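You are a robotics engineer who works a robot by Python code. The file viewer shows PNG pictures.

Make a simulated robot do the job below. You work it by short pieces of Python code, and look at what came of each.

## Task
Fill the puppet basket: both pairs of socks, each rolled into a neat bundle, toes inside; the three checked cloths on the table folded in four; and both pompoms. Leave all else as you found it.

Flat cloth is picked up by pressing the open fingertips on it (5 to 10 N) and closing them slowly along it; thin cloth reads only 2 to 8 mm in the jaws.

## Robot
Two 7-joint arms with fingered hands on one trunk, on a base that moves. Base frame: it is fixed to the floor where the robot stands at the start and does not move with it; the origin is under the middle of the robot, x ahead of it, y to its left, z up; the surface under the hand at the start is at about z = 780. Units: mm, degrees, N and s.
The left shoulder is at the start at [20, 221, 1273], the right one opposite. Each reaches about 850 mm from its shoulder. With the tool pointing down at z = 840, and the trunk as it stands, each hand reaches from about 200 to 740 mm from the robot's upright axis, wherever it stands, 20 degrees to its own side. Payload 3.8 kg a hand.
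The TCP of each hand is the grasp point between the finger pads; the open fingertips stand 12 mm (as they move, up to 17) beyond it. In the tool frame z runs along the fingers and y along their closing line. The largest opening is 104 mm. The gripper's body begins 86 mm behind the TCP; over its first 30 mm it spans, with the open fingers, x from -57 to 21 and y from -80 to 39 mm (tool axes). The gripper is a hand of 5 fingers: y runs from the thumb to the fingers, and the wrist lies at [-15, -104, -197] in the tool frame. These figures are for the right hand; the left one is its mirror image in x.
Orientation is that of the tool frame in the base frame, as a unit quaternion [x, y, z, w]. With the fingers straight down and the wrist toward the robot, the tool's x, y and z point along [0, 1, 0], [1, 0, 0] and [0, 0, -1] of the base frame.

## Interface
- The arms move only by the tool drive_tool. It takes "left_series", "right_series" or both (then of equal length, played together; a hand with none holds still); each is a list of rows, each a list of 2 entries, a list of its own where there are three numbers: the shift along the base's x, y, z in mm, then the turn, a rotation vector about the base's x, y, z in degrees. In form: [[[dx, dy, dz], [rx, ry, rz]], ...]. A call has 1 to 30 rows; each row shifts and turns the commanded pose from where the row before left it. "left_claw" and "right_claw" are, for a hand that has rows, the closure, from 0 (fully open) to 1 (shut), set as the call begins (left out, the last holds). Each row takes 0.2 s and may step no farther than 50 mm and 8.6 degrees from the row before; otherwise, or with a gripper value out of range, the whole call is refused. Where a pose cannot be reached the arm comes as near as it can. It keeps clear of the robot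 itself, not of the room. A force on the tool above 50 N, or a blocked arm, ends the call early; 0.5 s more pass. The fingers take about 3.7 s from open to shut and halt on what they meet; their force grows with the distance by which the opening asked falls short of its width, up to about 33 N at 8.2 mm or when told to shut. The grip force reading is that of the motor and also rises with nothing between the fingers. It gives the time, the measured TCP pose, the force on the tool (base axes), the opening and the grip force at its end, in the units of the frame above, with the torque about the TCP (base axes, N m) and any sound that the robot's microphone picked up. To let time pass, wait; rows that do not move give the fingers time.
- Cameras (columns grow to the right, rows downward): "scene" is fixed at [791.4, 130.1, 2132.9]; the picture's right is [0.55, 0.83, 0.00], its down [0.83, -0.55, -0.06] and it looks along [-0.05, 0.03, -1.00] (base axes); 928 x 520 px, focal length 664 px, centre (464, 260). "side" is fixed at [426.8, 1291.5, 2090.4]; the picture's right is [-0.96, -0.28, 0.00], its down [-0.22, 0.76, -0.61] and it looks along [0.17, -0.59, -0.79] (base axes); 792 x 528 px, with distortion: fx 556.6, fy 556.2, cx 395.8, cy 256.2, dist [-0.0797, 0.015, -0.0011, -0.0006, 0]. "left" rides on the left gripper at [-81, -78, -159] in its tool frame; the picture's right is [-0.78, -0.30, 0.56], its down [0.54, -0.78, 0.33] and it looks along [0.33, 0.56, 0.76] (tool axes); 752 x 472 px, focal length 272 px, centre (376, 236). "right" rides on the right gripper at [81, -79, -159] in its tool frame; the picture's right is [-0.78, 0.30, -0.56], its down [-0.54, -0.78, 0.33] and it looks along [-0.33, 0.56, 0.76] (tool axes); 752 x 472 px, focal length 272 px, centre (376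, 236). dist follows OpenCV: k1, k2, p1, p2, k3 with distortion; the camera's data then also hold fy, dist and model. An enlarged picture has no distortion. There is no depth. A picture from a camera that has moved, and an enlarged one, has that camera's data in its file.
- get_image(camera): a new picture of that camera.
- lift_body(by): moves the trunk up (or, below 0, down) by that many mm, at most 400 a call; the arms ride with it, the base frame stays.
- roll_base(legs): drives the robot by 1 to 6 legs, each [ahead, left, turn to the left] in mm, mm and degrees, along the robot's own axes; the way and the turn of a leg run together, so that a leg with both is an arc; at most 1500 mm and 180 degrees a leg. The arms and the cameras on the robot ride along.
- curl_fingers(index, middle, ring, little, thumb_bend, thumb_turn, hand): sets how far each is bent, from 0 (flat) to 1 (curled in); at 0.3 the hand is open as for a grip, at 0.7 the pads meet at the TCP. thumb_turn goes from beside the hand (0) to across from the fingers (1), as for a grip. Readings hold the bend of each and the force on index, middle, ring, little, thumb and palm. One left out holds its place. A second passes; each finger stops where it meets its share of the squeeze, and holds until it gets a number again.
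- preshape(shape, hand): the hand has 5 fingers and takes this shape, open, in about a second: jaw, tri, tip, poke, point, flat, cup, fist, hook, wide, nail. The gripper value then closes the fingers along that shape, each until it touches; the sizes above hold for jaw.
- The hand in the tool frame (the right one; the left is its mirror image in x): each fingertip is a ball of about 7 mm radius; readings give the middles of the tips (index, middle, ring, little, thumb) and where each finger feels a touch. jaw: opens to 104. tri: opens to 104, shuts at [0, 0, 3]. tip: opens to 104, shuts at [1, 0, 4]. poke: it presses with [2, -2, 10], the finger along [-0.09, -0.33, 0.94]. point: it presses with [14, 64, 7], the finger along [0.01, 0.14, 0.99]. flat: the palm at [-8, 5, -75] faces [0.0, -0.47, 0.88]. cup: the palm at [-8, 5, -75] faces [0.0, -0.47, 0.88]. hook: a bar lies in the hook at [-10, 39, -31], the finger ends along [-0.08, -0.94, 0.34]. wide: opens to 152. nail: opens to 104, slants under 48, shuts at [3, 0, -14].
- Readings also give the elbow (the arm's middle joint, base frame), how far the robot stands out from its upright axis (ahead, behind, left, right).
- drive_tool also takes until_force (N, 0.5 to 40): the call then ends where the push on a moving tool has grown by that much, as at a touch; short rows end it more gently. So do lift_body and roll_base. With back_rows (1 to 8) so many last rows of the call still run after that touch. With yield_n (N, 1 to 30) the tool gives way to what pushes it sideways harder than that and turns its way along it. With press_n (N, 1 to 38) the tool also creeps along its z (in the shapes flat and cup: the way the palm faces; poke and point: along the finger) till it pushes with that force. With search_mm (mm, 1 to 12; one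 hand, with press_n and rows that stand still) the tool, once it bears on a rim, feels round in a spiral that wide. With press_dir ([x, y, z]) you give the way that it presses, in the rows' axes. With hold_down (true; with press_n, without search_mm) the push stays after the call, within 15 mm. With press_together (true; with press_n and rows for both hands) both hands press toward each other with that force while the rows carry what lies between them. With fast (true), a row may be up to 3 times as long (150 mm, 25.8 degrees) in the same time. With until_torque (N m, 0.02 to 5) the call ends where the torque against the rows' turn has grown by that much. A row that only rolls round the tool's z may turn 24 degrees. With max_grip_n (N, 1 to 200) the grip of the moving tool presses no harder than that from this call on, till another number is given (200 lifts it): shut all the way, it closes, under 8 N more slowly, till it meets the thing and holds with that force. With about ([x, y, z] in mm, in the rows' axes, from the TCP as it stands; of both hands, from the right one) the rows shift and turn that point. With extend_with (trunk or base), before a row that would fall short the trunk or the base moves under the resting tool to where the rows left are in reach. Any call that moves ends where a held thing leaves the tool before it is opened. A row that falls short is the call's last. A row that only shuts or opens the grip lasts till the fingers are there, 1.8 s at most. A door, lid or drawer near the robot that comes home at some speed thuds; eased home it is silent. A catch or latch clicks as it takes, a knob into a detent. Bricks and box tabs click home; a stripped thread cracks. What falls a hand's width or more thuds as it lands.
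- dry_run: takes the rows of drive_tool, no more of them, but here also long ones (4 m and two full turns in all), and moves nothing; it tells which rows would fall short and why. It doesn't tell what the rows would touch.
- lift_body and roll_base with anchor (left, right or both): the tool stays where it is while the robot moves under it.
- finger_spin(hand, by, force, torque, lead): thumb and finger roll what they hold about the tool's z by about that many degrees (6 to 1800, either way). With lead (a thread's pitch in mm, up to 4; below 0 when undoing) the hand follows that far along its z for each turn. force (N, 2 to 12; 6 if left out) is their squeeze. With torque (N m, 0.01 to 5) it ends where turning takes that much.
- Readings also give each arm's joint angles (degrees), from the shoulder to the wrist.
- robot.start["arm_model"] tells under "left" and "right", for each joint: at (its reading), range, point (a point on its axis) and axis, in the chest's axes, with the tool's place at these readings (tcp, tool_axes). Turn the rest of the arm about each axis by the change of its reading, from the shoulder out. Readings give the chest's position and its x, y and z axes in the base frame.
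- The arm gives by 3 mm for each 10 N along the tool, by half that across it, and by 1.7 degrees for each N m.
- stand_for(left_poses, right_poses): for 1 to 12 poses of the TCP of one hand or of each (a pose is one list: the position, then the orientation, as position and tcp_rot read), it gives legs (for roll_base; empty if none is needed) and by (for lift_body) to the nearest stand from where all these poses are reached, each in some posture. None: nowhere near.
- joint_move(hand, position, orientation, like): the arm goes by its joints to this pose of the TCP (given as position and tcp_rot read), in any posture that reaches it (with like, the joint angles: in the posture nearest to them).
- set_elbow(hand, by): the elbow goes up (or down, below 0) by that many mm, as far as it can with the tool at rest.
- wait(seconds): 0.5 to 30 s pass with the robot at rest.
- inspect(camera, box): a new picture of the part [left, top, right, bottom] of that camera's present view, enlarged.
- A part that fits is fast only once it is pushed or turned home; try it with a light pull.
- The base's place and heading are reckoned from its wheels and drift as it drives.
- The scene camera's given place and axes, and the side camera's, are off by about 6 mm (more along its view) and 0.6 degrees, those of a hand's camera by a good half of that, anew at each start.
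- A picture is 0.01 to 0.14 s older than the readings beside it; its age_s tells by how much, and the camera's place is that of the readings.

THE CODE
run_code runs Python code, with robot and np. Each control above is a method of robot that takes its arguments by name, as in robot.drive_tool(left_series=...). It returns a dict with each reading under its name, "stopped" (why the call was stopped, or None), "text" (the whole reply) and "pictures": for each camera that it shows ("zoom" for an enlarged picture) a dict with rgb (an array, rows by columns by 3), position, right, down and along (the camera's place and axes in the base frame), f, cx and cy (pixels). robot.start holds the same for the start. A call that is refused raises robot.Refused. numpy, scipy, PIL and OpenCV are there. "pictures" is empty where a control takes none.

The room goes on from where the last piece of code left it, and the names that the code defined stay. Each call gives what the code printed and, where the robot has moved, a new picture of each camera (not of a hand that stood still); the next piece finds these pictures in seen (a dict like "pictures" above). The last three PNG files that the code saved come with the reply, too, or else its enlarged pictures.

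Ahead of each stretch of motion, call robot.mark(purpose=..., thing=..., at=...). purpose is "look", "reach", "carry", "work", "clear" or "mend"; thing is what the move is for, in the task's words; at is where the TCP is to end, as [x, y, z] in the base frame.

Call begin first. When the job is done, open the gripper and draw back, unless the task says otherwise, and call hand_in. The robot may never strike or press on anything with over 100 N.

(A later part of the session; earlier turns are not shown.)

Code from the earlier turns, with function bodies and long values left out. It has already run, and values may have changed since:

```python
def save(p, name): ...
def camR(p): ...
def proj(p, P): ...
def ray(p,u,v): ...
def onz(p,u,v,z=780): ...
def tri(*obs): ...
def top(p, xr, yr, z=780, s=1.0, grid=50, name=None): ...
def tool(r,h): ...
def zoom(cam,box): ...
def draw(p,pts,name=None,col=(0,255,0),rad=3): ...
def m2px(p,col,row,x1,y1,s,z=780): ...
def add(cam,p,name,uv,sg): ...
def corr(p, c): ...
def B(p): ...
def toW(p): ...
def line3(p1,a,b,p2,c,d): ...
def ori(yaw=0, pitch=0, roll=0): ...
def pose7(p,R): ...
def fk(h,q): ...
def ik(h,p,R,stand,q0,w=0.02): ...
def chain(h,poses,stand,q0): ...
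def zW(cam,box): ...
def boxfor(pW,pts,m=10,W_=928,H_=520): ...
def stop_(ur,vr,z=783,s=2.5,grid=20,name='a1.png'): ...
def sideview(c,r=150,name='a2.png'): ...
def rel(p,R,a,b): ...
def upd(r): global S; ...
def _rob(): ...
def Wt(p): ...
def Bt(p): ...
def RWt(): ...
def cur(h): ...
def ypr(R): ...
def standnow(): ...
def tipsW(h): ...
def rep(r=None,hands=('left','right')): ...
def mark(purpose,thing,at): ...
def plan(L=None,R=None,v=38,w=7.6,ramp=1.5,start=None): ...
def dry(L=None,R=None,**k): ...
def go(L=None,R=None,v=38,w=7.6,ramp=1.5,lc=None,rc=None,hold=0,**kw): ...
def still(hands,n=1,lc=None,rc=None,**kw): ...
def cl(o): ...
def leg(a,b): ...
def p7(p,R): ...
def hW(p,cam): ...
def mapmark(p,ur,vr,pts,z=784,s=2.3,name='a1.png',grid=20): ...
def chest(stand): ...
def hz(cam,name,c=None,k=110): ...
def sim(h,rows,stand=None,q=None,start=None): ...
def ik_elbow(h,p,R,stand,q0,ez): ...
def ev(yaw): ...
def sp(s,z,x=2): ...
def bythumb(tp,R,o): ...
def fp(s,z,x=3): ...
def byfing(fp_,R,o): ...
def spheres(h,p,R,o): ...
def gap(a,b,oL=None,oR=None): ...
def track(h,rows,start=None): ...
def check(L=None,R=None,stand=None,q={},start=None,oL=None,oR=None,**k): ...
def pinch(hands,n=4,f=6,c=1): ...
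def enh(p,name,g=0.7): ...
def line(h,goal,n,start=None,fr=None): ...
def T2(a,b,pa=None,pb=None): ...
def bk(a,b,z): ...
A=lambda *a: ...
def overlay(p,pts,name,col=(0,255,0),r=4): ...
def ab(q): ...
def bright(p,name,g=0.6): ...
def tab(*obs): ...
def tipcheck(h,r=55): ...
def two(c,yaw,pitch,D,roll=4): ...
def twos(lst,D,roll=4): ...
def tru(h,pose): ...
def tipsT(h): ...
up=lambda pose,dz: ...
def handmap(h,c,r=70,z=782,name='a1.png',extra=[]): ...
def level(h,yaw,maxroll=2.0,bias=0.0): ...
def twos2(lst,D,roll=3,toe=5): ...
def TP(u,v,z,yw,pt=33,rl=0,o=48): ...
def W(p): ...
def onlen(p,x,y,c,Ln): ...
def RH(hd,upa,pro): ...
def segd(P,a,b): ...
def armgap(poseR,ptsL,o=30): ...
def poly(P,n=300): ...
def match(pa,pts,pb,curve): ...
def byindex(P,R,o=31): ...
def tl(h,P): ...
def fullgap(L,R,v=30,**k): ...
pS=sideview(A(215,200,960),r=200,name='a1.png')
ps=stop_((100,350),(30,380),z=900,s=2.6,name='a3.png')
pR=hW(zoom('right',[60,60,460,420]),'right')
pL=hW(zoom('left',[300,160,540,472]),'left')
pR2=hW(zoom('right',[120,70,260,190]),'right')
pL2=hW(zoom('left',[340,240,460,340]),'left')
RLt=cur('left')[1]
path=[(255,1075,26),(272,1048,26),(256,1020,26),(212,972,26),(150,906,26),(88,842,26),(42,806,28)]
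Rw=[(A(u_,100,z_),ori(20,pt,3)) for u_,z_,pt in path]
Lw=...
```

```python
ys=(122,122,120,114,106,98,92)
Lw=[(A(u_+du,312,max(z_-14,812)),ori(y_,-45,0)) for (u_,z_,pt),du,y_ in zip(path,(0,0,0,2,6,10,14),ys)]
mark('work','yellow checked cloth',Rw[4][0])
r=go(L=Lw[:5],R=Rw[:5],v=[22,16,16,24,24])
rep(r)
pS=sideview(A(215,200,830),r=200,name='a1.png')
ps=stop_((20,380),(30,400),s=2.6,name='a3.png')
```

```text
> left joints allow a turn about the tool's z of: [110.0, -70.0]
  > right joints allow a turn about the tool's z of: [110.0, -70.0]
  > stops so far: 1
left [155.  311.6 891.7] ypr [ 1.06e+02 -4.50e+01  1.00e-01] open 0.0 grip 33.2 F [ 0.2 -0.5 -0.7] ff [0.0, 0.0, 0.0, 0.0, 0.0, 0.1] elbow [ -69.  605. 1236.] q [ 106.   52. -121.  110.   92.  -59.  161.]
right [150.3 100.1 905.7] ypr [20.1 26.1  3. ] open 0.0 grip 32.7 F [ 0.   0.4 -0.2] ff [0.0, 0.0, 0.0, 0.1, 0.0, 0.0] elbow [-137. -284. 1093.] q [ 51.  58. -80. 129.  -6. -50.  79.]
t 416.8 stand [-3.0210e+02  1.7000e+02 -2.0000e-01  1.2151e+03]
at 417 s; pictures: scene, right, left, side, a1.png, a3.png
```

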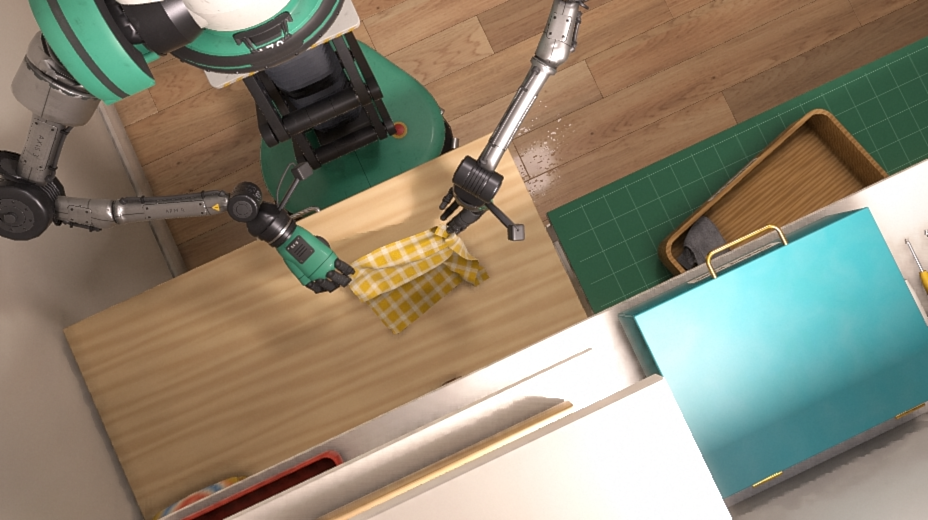

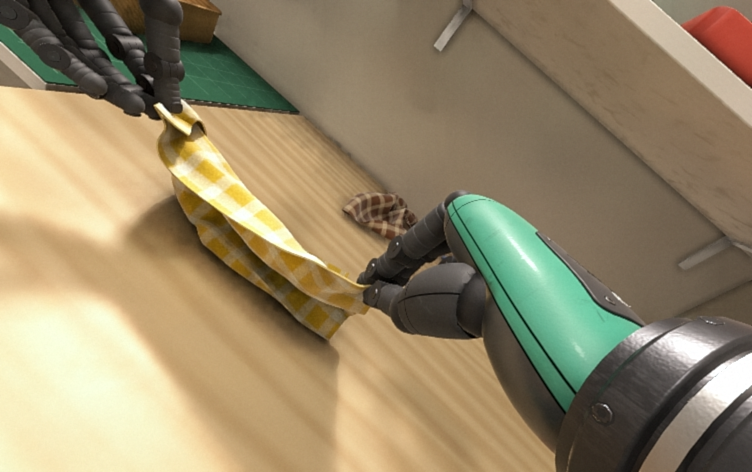

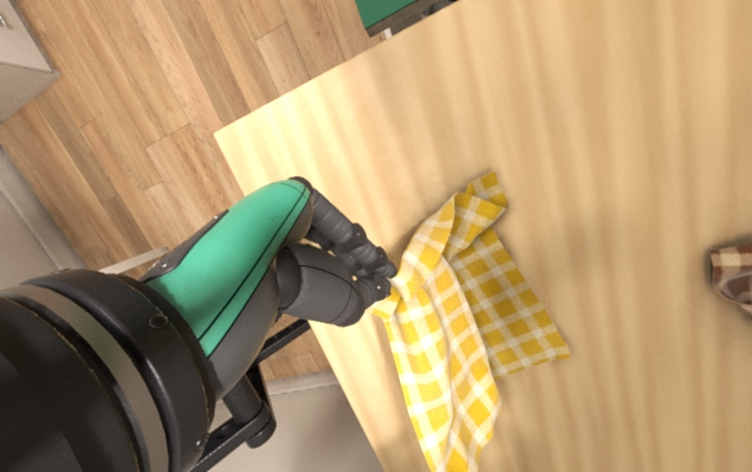

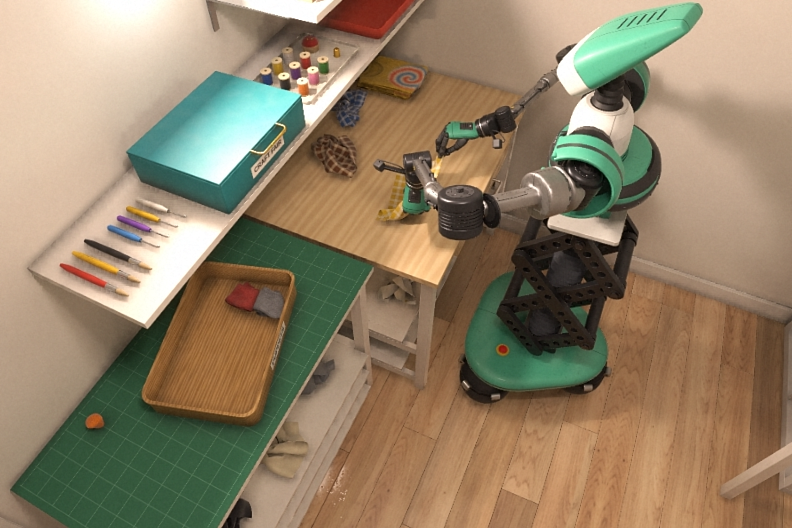

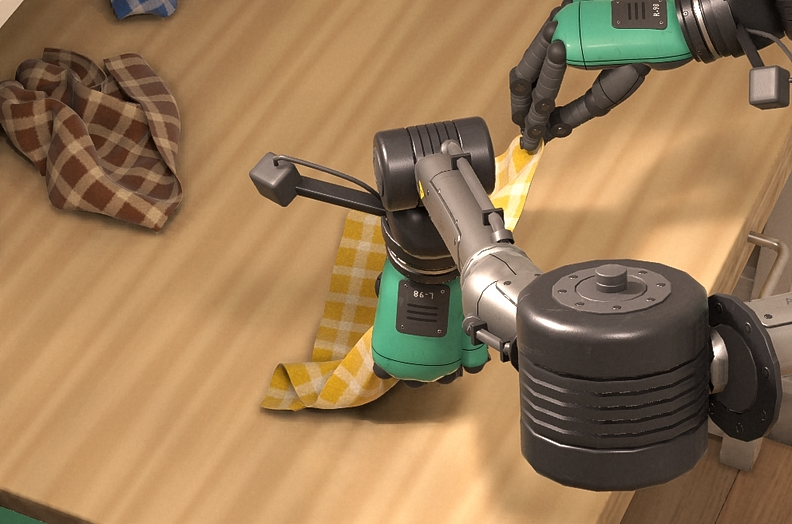

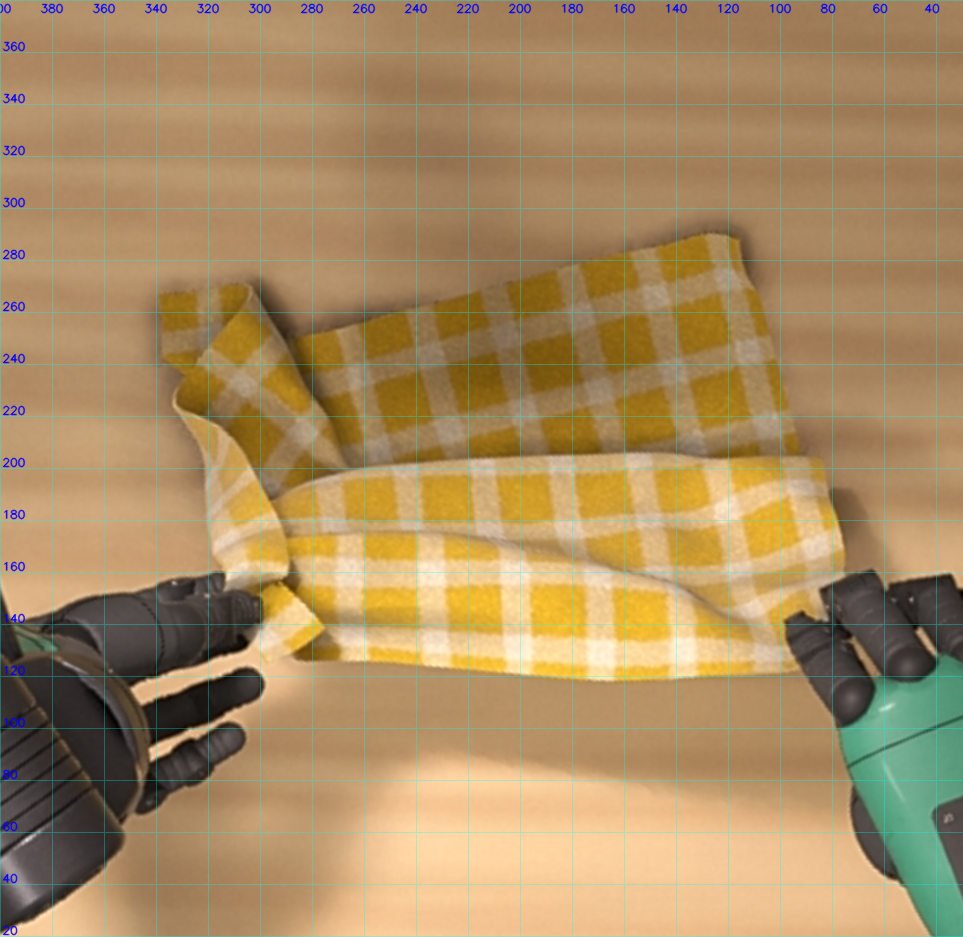

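```python
Rw=[(A(88,98,850),ori(20,27,3)),(A(42,96,806),ori(20,28,3))]
Lw=[(A(104,313,845),ori(98,-45,0)),(A(64,314,815),ori(92,-45,0))]
dry(L=Lw,R=Rw,v=20)
mark('work','yellow checked cloth',Rw[-1][0])
r=go(L=Lw,R=Rw,v=20)
rep(r)
pS=sideview(A(180,200,800),r=200,name='a1.png')
ps=stop_((-20,340),(30,400),s=2.6,name='a3.png')
```

```text
dry 9 rows: every row is in reach
left fingertips at the last pose, as now bent (base frame): [[602.0, 207.0, 811.0], [586.0, 208.0, 811.0], [568.0, 210.0, 816.0], [553.0, 223.0, 823.0], [594.0, 203.0, 818.0]]
right fingertips at the last pose, as now bent (base frame): [[545.0, 4.0, 804.0], [548.0, -13.0, 803.0], [547.0, -32.0, 805.0], [546.0, -48.0, 815.0], [540.0, -4.0, 804.0]]
  > left joints allow a turn about the tool's z of: [90.0, -90.0]
  > right joints allow a turn about the tool's z of: [130.0, -310.0]
  > stops so far: 1
left [ 64.3 314.4 815.2] ypr [ 92.  -44.8  -0.3] open 0.0 grip 32.9 F [ 0.2 -0.3 -0.4] ff [0.1, 0.1, 0.0, 0.1, 0.1, 0.0] elbow [ -96.  628. 1191.] q [  94.   59. -122.  120.   75.  -55.  156.]
right [ 41.4  95.5 805.8] ypr [19.9 27.7  3.1] open 0.0 grip 32.7 F [-0.1  0.7 -0.3] ff [0.1, 0.0, 0.0, 0.2, 0.1, 0.0] elbow [-193. -288. 1055.] q [ 31.  60. -88. 129. -42. -53.  97.]
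t 419.5 stand [-3.0210e+02  1.7000e+02 -2.0000e-01  1.2127e+03]
at 420 s; pictures: scene, right, left, side, a1.png, a3.png
```

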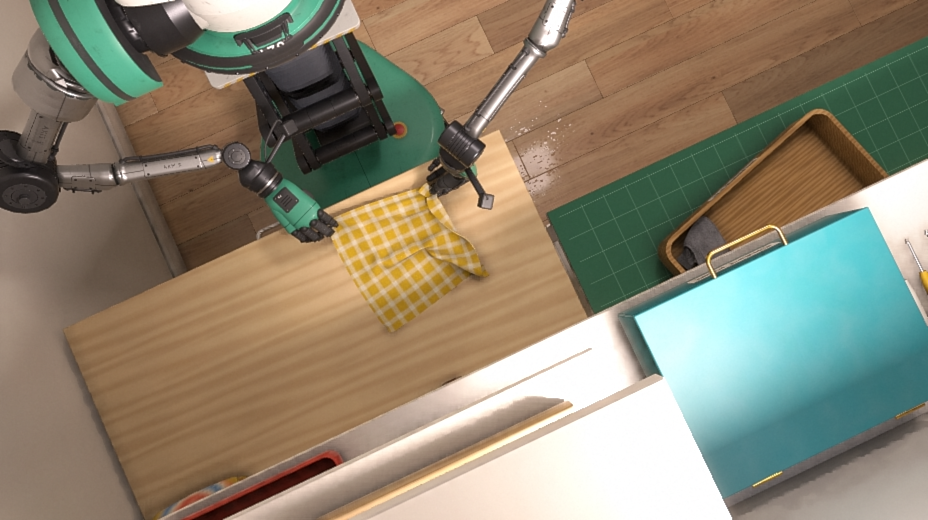

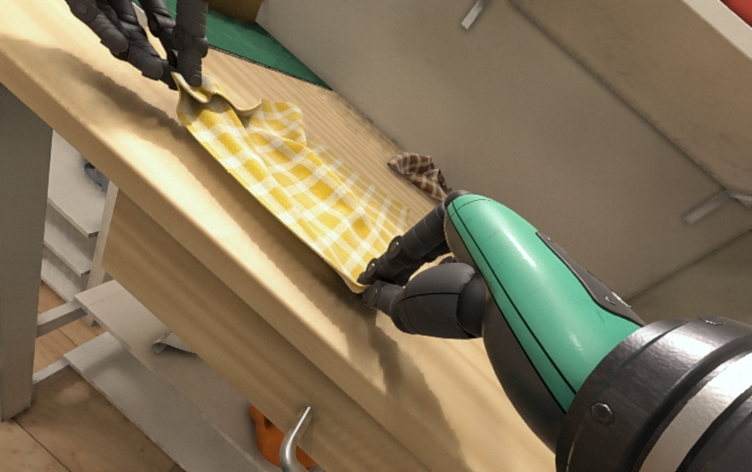

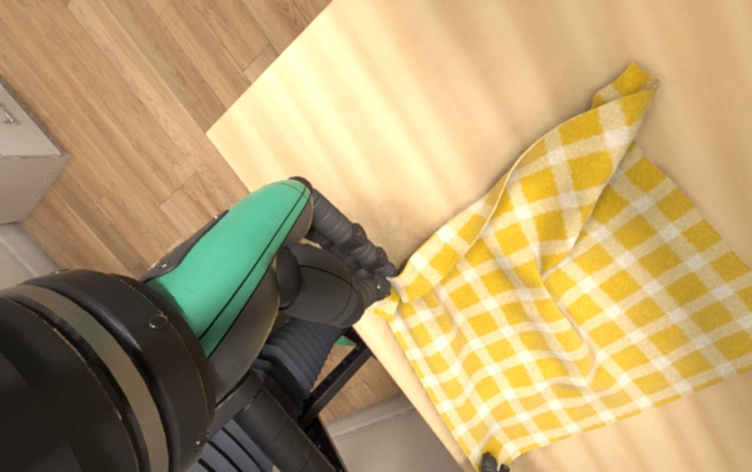

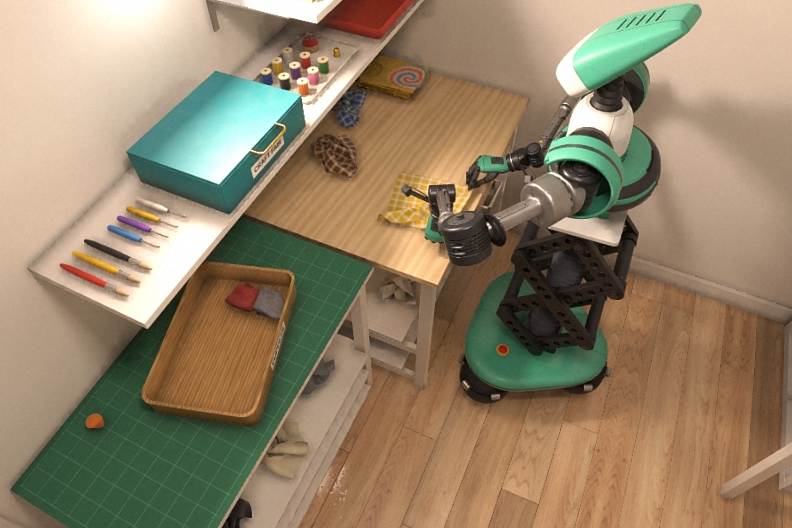

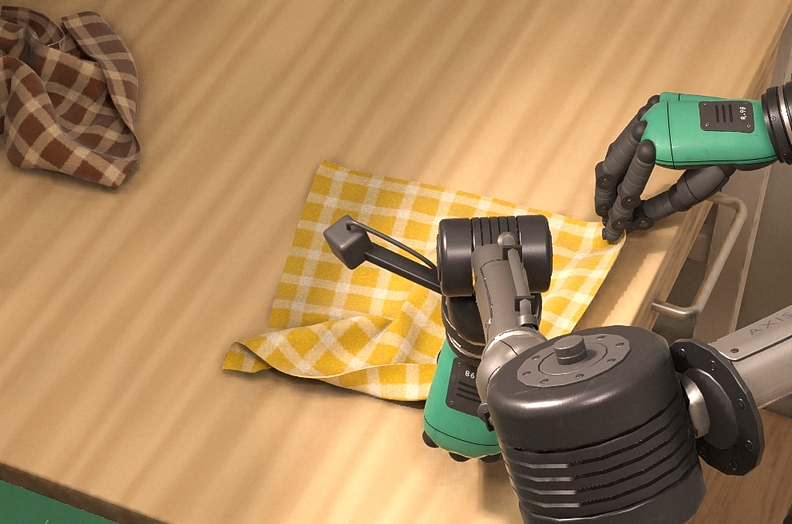

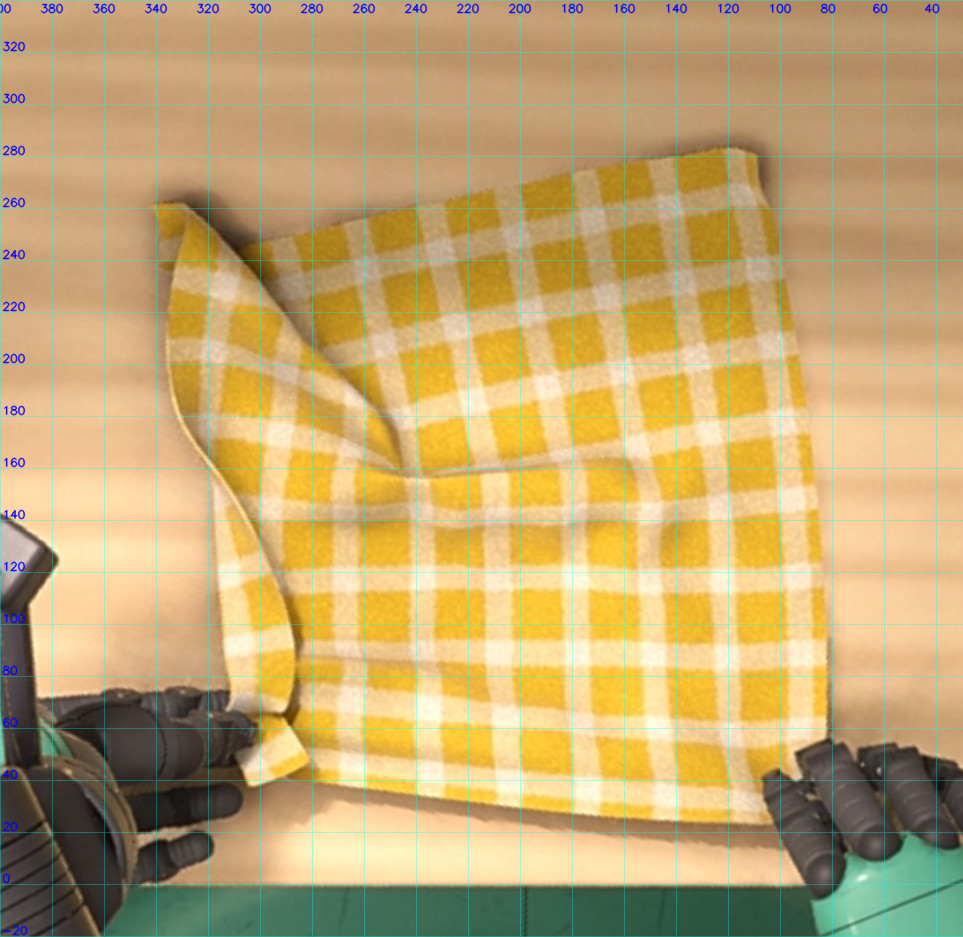

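```python
mark('mend','yellow checked cloth',cur('right')[0])
r=upd(robot.roll_base(legs=[[-130,30,0]],anchor='both')); rep(r)
Rw=[(A(-12,96,800),ori(20,32,3))]; Lw=[(A(-4,320,808),ori(88,-45,0))]
dry(L=Lw,R=Rw,v=16)
```

```text
> stops so far: 1
left [ 62.7 315.  814.8] ypr [ 92.1 -44.7  -0.4] open 0.0 grip 32.5 F [ 0.4 -0.1 -0.5] ff [0.0, 0.0, 0.0, 0.0, 0.0, 0.1] elbow [-161.  588. 1180.] q [  90.   40. -114.   90.   92.  -56.  141.]
right [ 40.3  96.8 806. ] ypr [20.  27.5  3.1] open 0.0 grip 33.2 F [-0.2  0.6 -0.3] ff [0.0, 0.0, 0.0, 0.0, 0.0, 0.1] elbow [-278. -246. 1069.] q [ 44.  56. -84. 113. -27. -37.  95.]
t 423.1 stand [-436.6  200.6    0.  1214. ]
dry 6 rows: every row is in reach
left fingertips at the last pose, as now bent (base frame): [[535.0, 222.0, 803.0], [519.0, 224.0, 804.0], [501.0, 228.0, 809.0], [487.0, 241.0, 815.0], [526.0, 219.0, 810.0]]
right fingertips at the last pose, as now bent (base frame): [[492.0, 12.0, 799.0], [495.0, -5.0, 798.0], [494.0, -24.0, 799.0], [492.0, -40.0, 810.0], [487.0, 4.0, 798.0]]
at 423 s; pictures: scene, side
```

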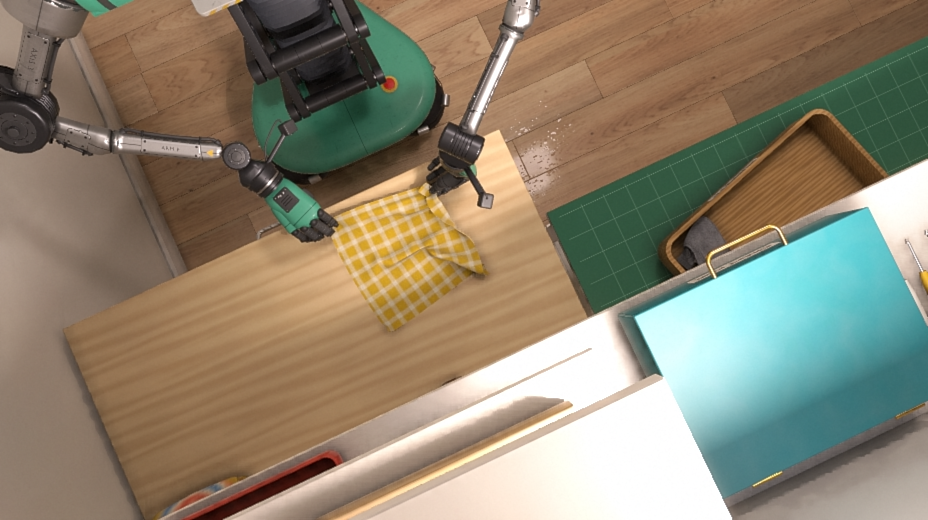

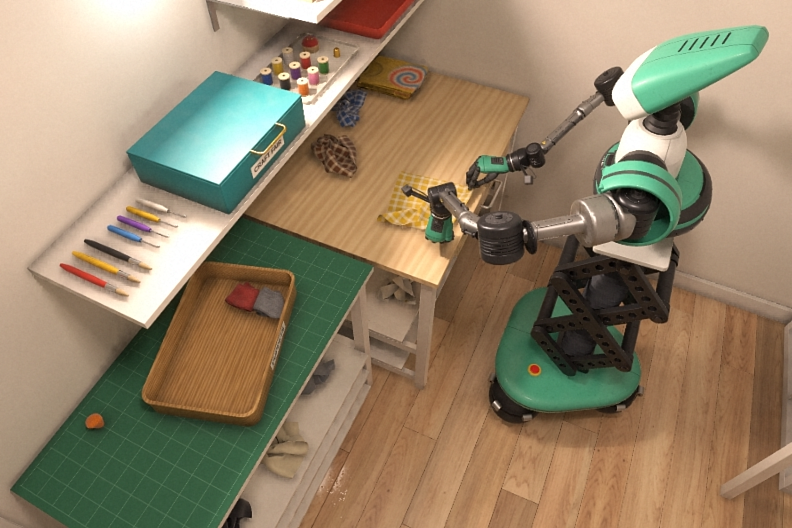

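```python
Rw=[(A(-12,96,800),ori(20,32,3))]; Lw=[(A(-8,321,808),ori(88,-45,0))]
mark('mend','yellow checked cloth',Lw[-1][0])
r=go(L=Lw,R=Rw,v=16)
r=still(['left'],2,lc=cl(22))
mark('clear','yellow checked cloth',A(-20,345,860))
r=go(L=[(A(-10,330,830),ori(84,-42,0)),(A(-30,348,862),ori(62,-26,0))],v=20,lc=cl(36))
rep(r)
pS=sideview(A(80,230,790),r=200,name='a1.png')
ps=stop_((-60,300),(30,400),s=2.6,name='a3.png')
```

```text
> left joints allow a turn about the tool's z of: [80.0, -90.0]
  > stops so far: 1
left [-29.9 348.1 862.4] ypr [ 61.5 -26.2  -0.4] open 36.1 grip 0.1 F [0.5 0.5 0.3] ff [0.0, 0.0, 0.1, 0.1, 0.0, 0.1] elbow [-181.  614. 1230.] q [ 104.   46. -122.  116.   76.  -72.  134.]
right [-12.3  95.8 800.2] ypr [20.1 31.7  3.1] open 0.0 grip 33.1 F [-0.3  0.4 -0.1] ff [0.1, 0.1, 0.0, 0.0, 0.0, 0.0] elbow [-313. -259. 1062.] q [ 34.  60. -83. 118. -44. -42. 104.]
t 427.9 stand [-436.6  200.6    0.  1213.3]
at 428 s; pictures: scene, right, left, side, a1.png, a3.png
```

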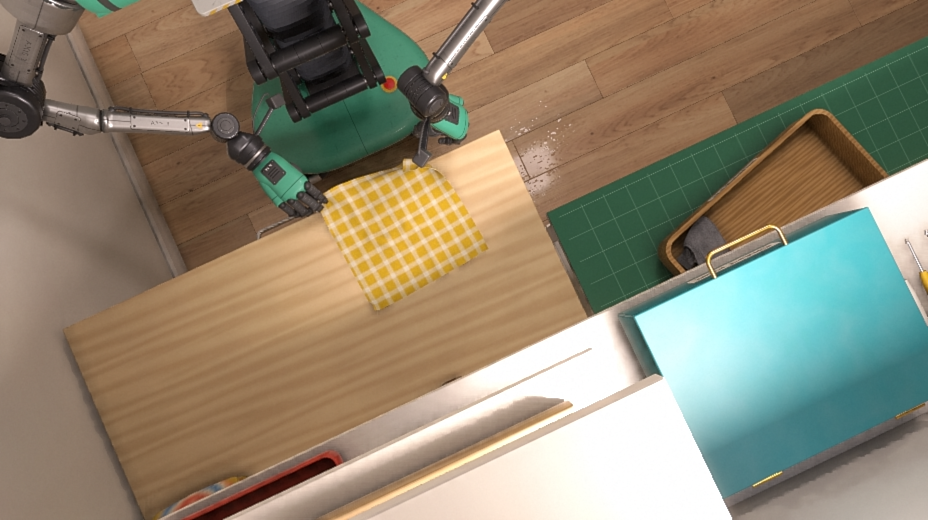

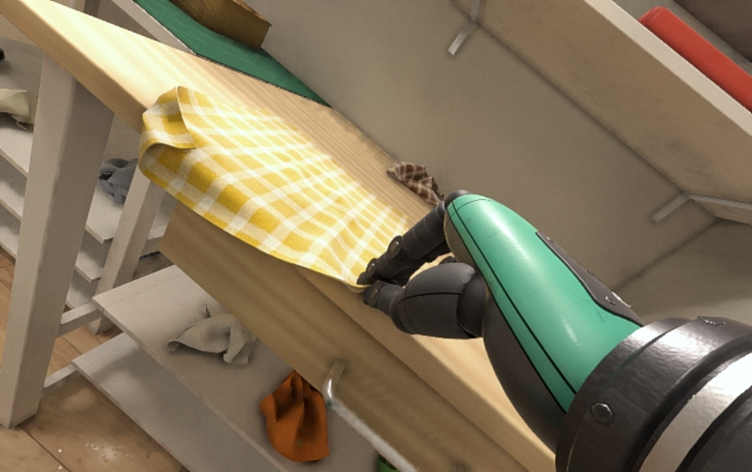

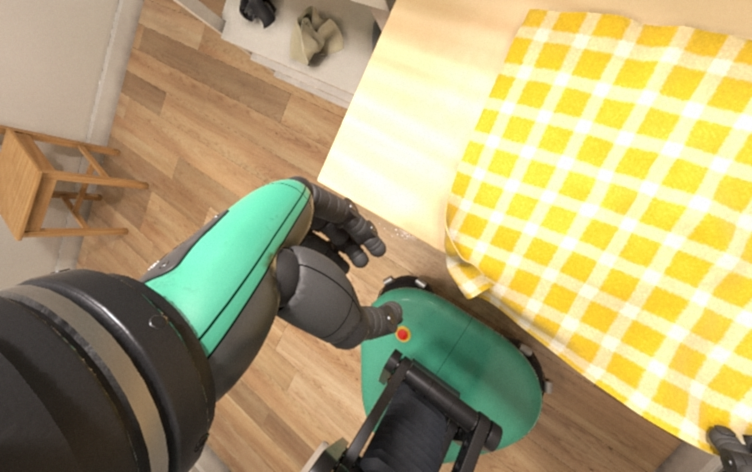

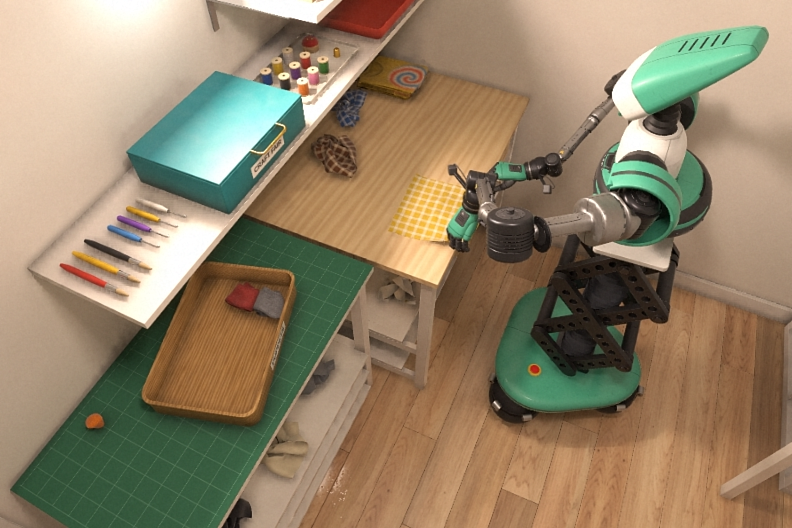

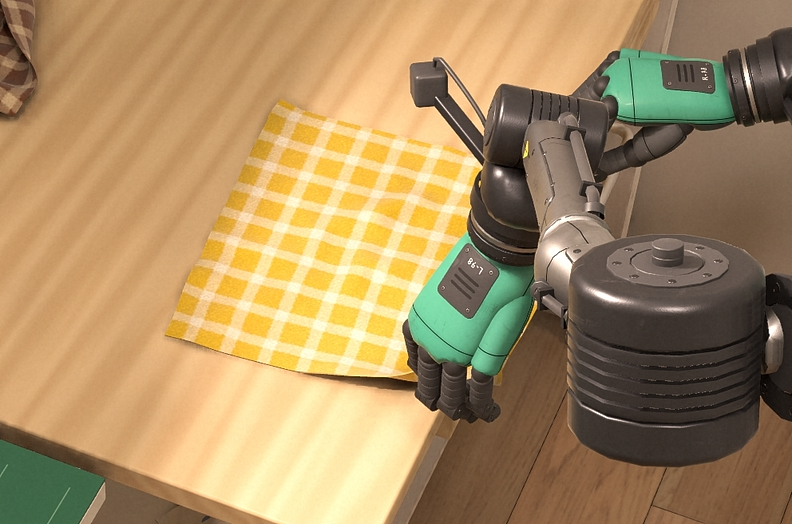

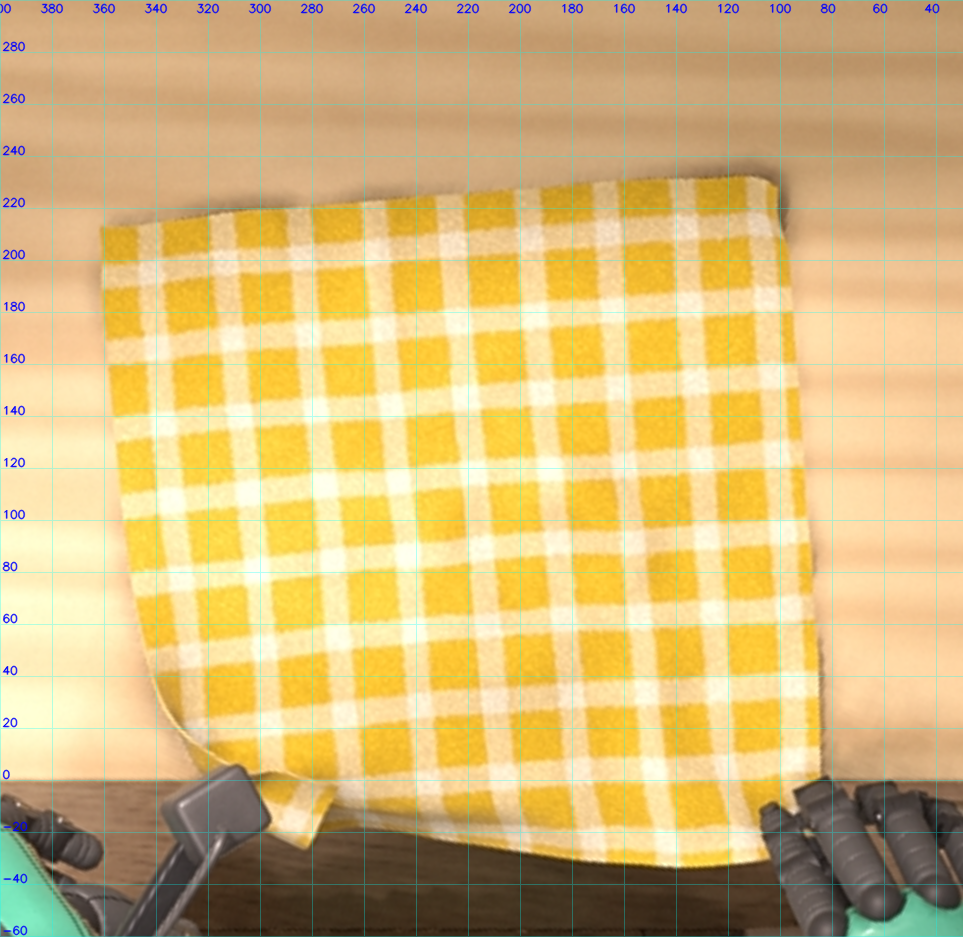

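```python
pR=hW(zoom('right',[95,70,295,220]),'right'); save(pR,'a1.png')
pL=hW(zoom('left',[380,180,600,340]),'left'); save(pL,'a2.png')
ps=stop_((-60,80),(220,380),s=6,z=790,name='a3.png')
```

```text
at 428 s; pictures: a1.png, a2.png, a3.png
```

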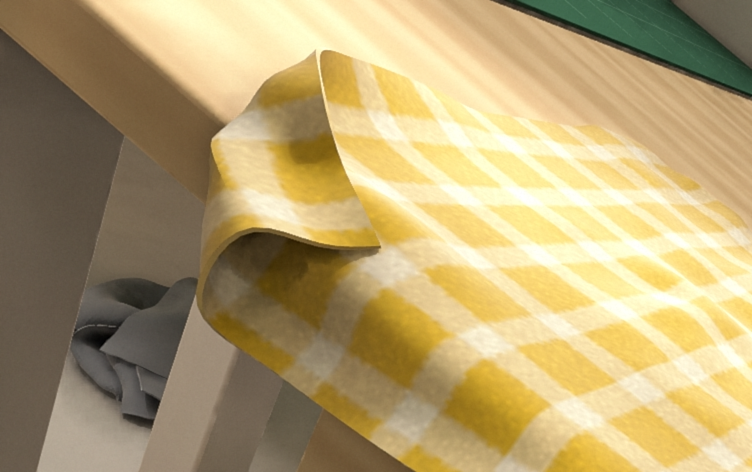

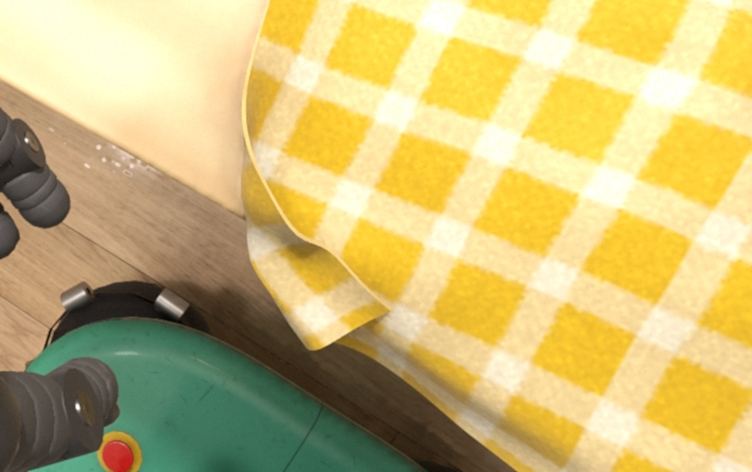

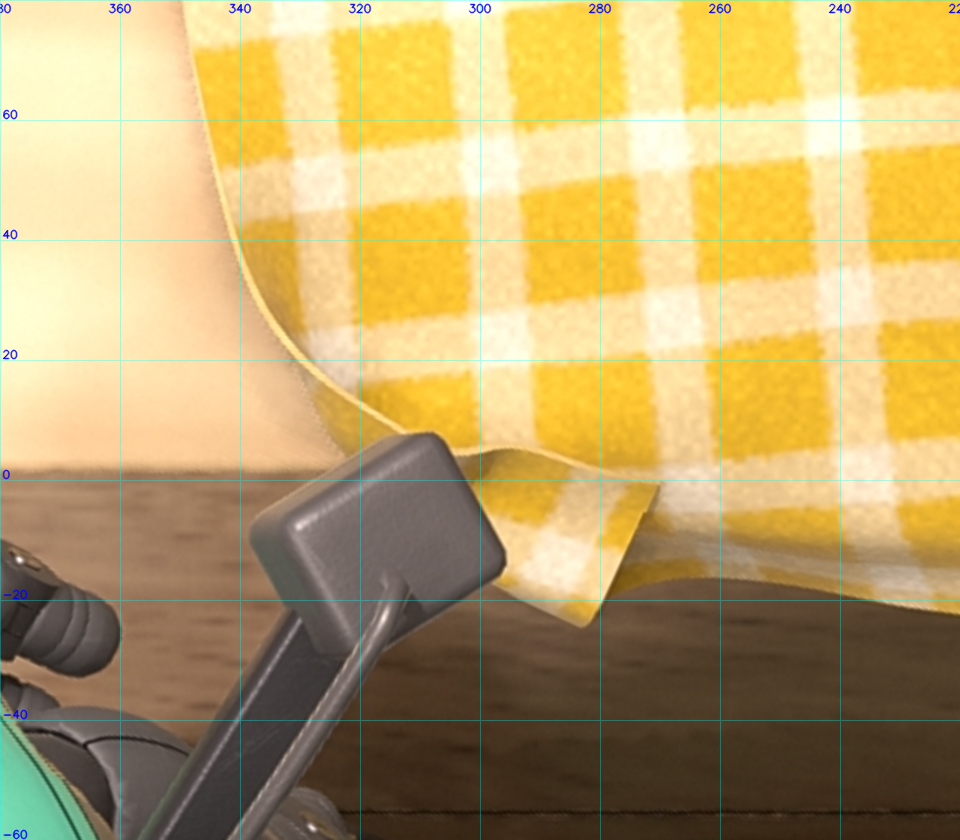

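```python
print('tip',tri((pR,380,246),(pL,388,312)),tri((pR,380,246),(ps,*proj(ps,A(-1,270,790)))))
print('left edge'); Ee=match(pL,[(388,312),(355,280),(322,247),(290,225),(262,180),(246,120),(255,50)],pR,[(380,246),(355,200),(335,150),(322,100),(320,52),(335,52),(420,90),(500,122)])
print('near edge'); match(pL,[(350,331),(312,350)],pR,[(380,246),(320,243),(262,230),(215,255),(200,300)]);
print('wall',tri((pR,213,140),(pL,248,250)))
for xy in [(203,312),(260,362),(340,425)]:
    print(xy,[ (ray(pR,*xy)[0]+ray(pR,*xy)[1]*((u_-ray(pR,*xy)[0][0])/ray(pR,*xy)[1][0])).round() for u_ in (-10,-18,-26)])
```

```text
tip (array([ -3.1, 269.1, 781.7]), [3.3, 3.3]) (array([ -1.6, 268.6, 781.7]), [1.9, 1.9])
left edge
(388, 312) [360. 208.] (array([ -4.2, 272.4, 788. ]), [0.0, 0.0])
(355, 280) [340. 163.] (array([-3.000e-01,  2.851e+02,  7.916e+02]), [0.0, 0.0])
(322, 247) [326. 114.] (array([  4.2, 297.9, 796.8]), [0.0, 0.0])
(290, 225) [320.  52.] (array([  6.8, 308.4, 807.2]), [0.4, 0.4])
(262, 180) [320.  52.] (array([ 15.1, 320.2, 802.8]), [2.4, 2.4])
(246, 120) [320.  53.] (array([ 27.8, 333.6, 796.4]), [2.3, 2.3])
(255, 50) [321.  88.] (array([ 46.1, 345.6, 779.6]), [0.0, 0.0])
near edge
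(350, 331) [277. 233.] (array([-17.3, 277. , 776.6]), [0.0, 0.0])
(312, 350) [216. 254.] (array([-29. , 280.9, 769.2]), [2.6, 2.6])
wall (array([ -9.2, 314.1, 777.7]), [2.9, 2.9])
(203, 312) [array([-10., 297., 738.]), array([-18., 288., 745.]), array([-26., 279., 753.])]
(260, 362) [array([-10., 277., 738.]), array([-18., 269., 745.]), array([-26., 261., 753.])]
(340, 425) [array([-10., 250., 740.]), array([-18., 243., 747.]), array([-26., 236., 755.])]
at 428 s; pictures: none, as the robot has not moved
```

```python
def byidxL(P,R,o=36): return (np.array(P,float)-R.apply(A(-6,o/2+7.5,4)),R)
R1=ori(-30,4,0)
Lw=[(A(-10,325,865),ori(10,-8,0)),byidxL(A(30,299,835),R1),byidxL(A(27,300,793),R1),byidxL(A(10,310,792),R1),byidxL(A(-34,335,790),R1)]
print(check(L=Lw,oL=36)); dry(L=Lw,v=[30,30,20,14,14])
```

```text
left 18 rows err 0.0 0.0 elbow v min 594.0 z min 1194.0 wrist v min 325.0 z min 982.0 cam z min 945.0   
   q min [  97.   41. -139.  115.    4.  -71.   86.] max [ 109.   59. -122.  125.   75.  -32.  133.] end [  97.   59. -139.  125.    4.  -35.   88.]
hand gap 156
True
dry 22 rows: every row is in reach
left fingertips at the last pose, as now bent (base frame): [[500.0, 243.0, 790.0], [511.0, 257.0, 790.0], [522.0, 270.0, 794.0], [531.0, 280.0, 806.0], [464.0, 280.0, 788.0]]
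at 428 s; pictures: scene, side
```

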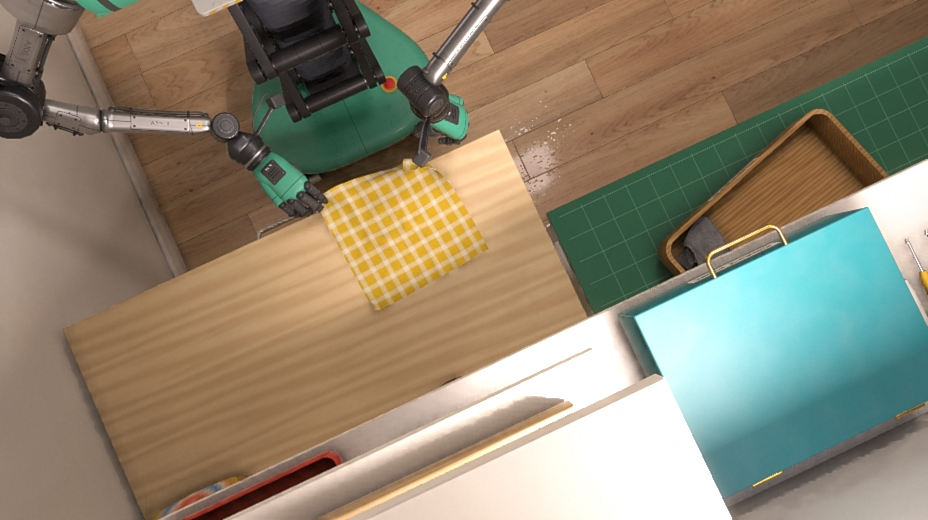

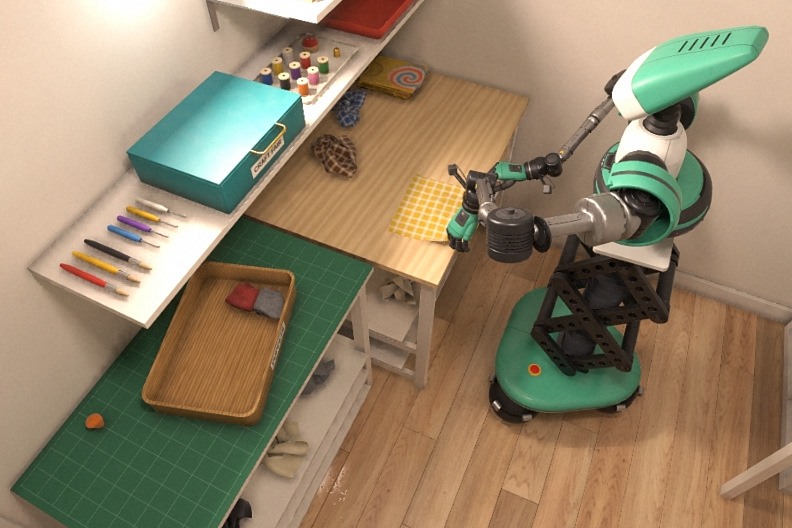

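```python
mark('mend','yellow checked cloth',Lw[-1][0])
r=go(L=Lw[:3],v=[30,30,18])
rep(r,['left']); print(tipsW('left').round(1))
pR=hW(zoom('right',[75,30,295,220]),'right'); save(pR,'a1.png')
hz('left','a2.png')
```

```text
> left joints allow a turn about the tool's z of: [30.0, -140.0]
  > stops so far: 1
left [  7.5 317.8 794.7] ypr [-29.7   3.7   0.2] open 36.1 grip 0.1 F [-0.1 -0.2  0.5] ff [0.1, 0.1, 0.0, 0.1, 0.1, 0.1] elbow [-204.  634. 1170.] q [  87.   52. -122.  114.   19.  -35.   76.]
t 431.8 stand [-436.6  200.6    0.  1214.5]
[[ 26.7 300.3 793.2]
 [ 34.8 315.2 792.6]
 [ 44.8 329.7 797.1]
 [ 50.2 341.2 809.1]
 [-14.4 330.8 790. ]]
at 432 s; pictures: scene, left, side, a1.png, a2.png
```

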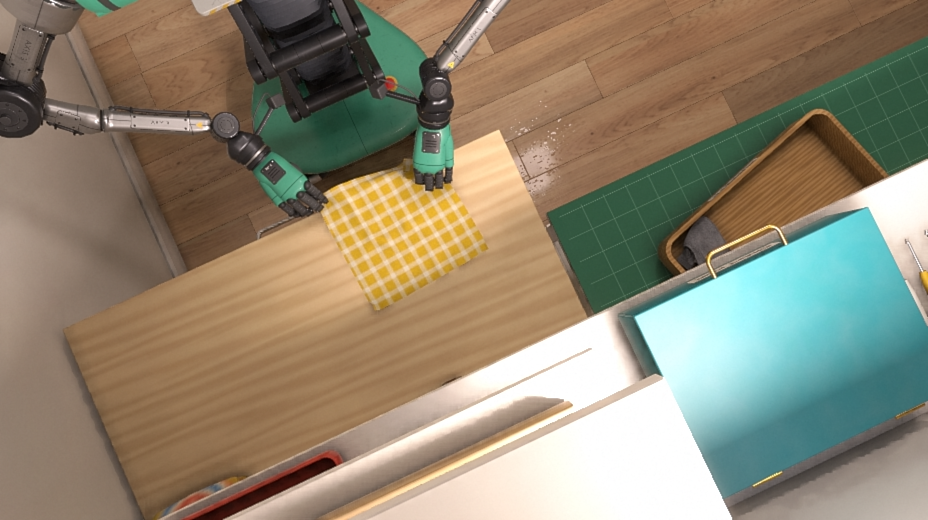

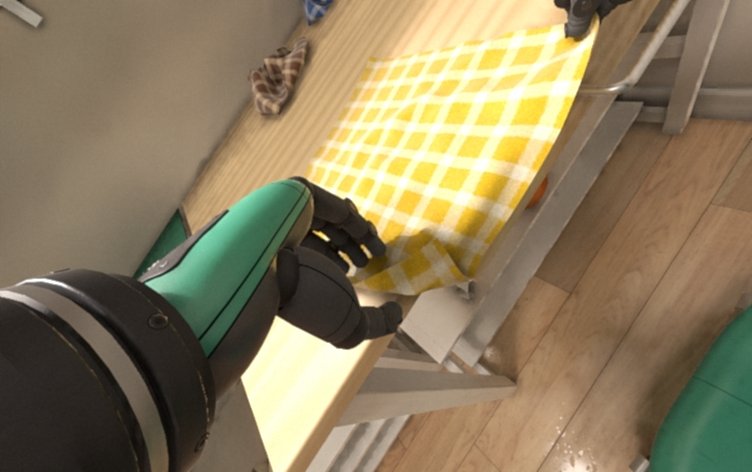

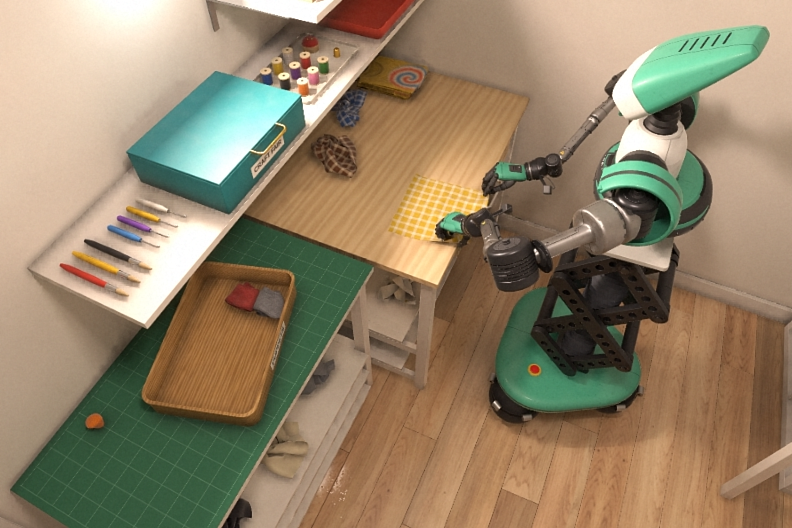

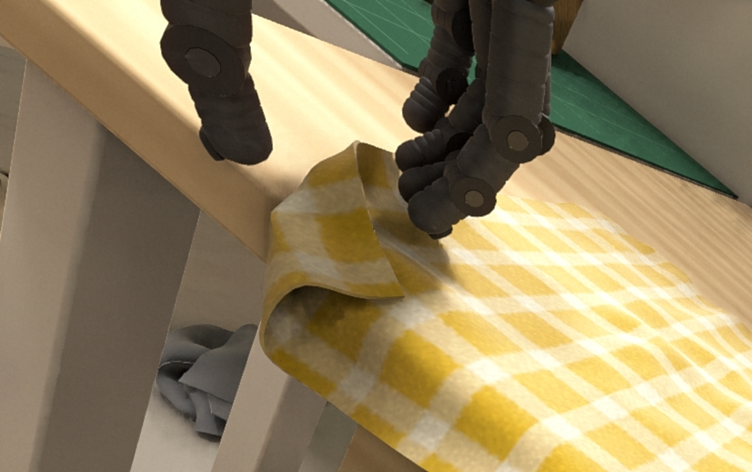

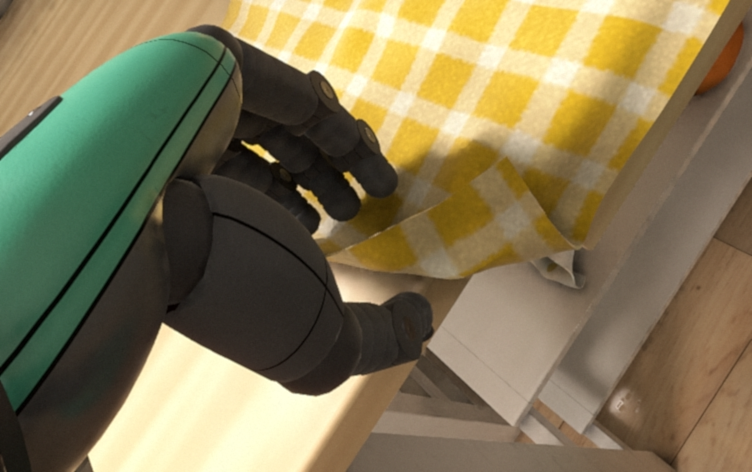

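```python
r=go(L=[byidxL(A(8,307,792),R1),byidxL(A(-26,322,790),R1)],v=12)
rep(r,['left']); print(tipsW('left').round(1))
pR=hW(zoom('right',[55,30,275,220]),'right'); save(pR,'a1.png')
pL=hz('left','a2.png')
```

```text
> left joints allow a turn about the tool's z of: [30.0, -130.0]
  > stops so far: 1
left [-44.9 339.9 793.1] ypr [-30.1   4.4  -0.2] open 36.1 grip 0.0 F [-0.3 -0.   0.1] ff [0.0, 0.0, 0.0, 0.1, 0.1, 0.0] elbow [-244.  665. 1166.] q [  85.   61. -124.  124.   10.  -36.   78.]
t 433.6 stand [-436.6  200.6    0.  1213.4]
[[-25.9 322.2 791.9]
 [-17.7 337.1 791.2]
 [ -7.6 351.5 795.6]
 [ -2.1 363.1 807.4]
 [-66.7 353.  788.1]]
at 434 s; pictures: scene, left, side, a1.png, a2.png
```

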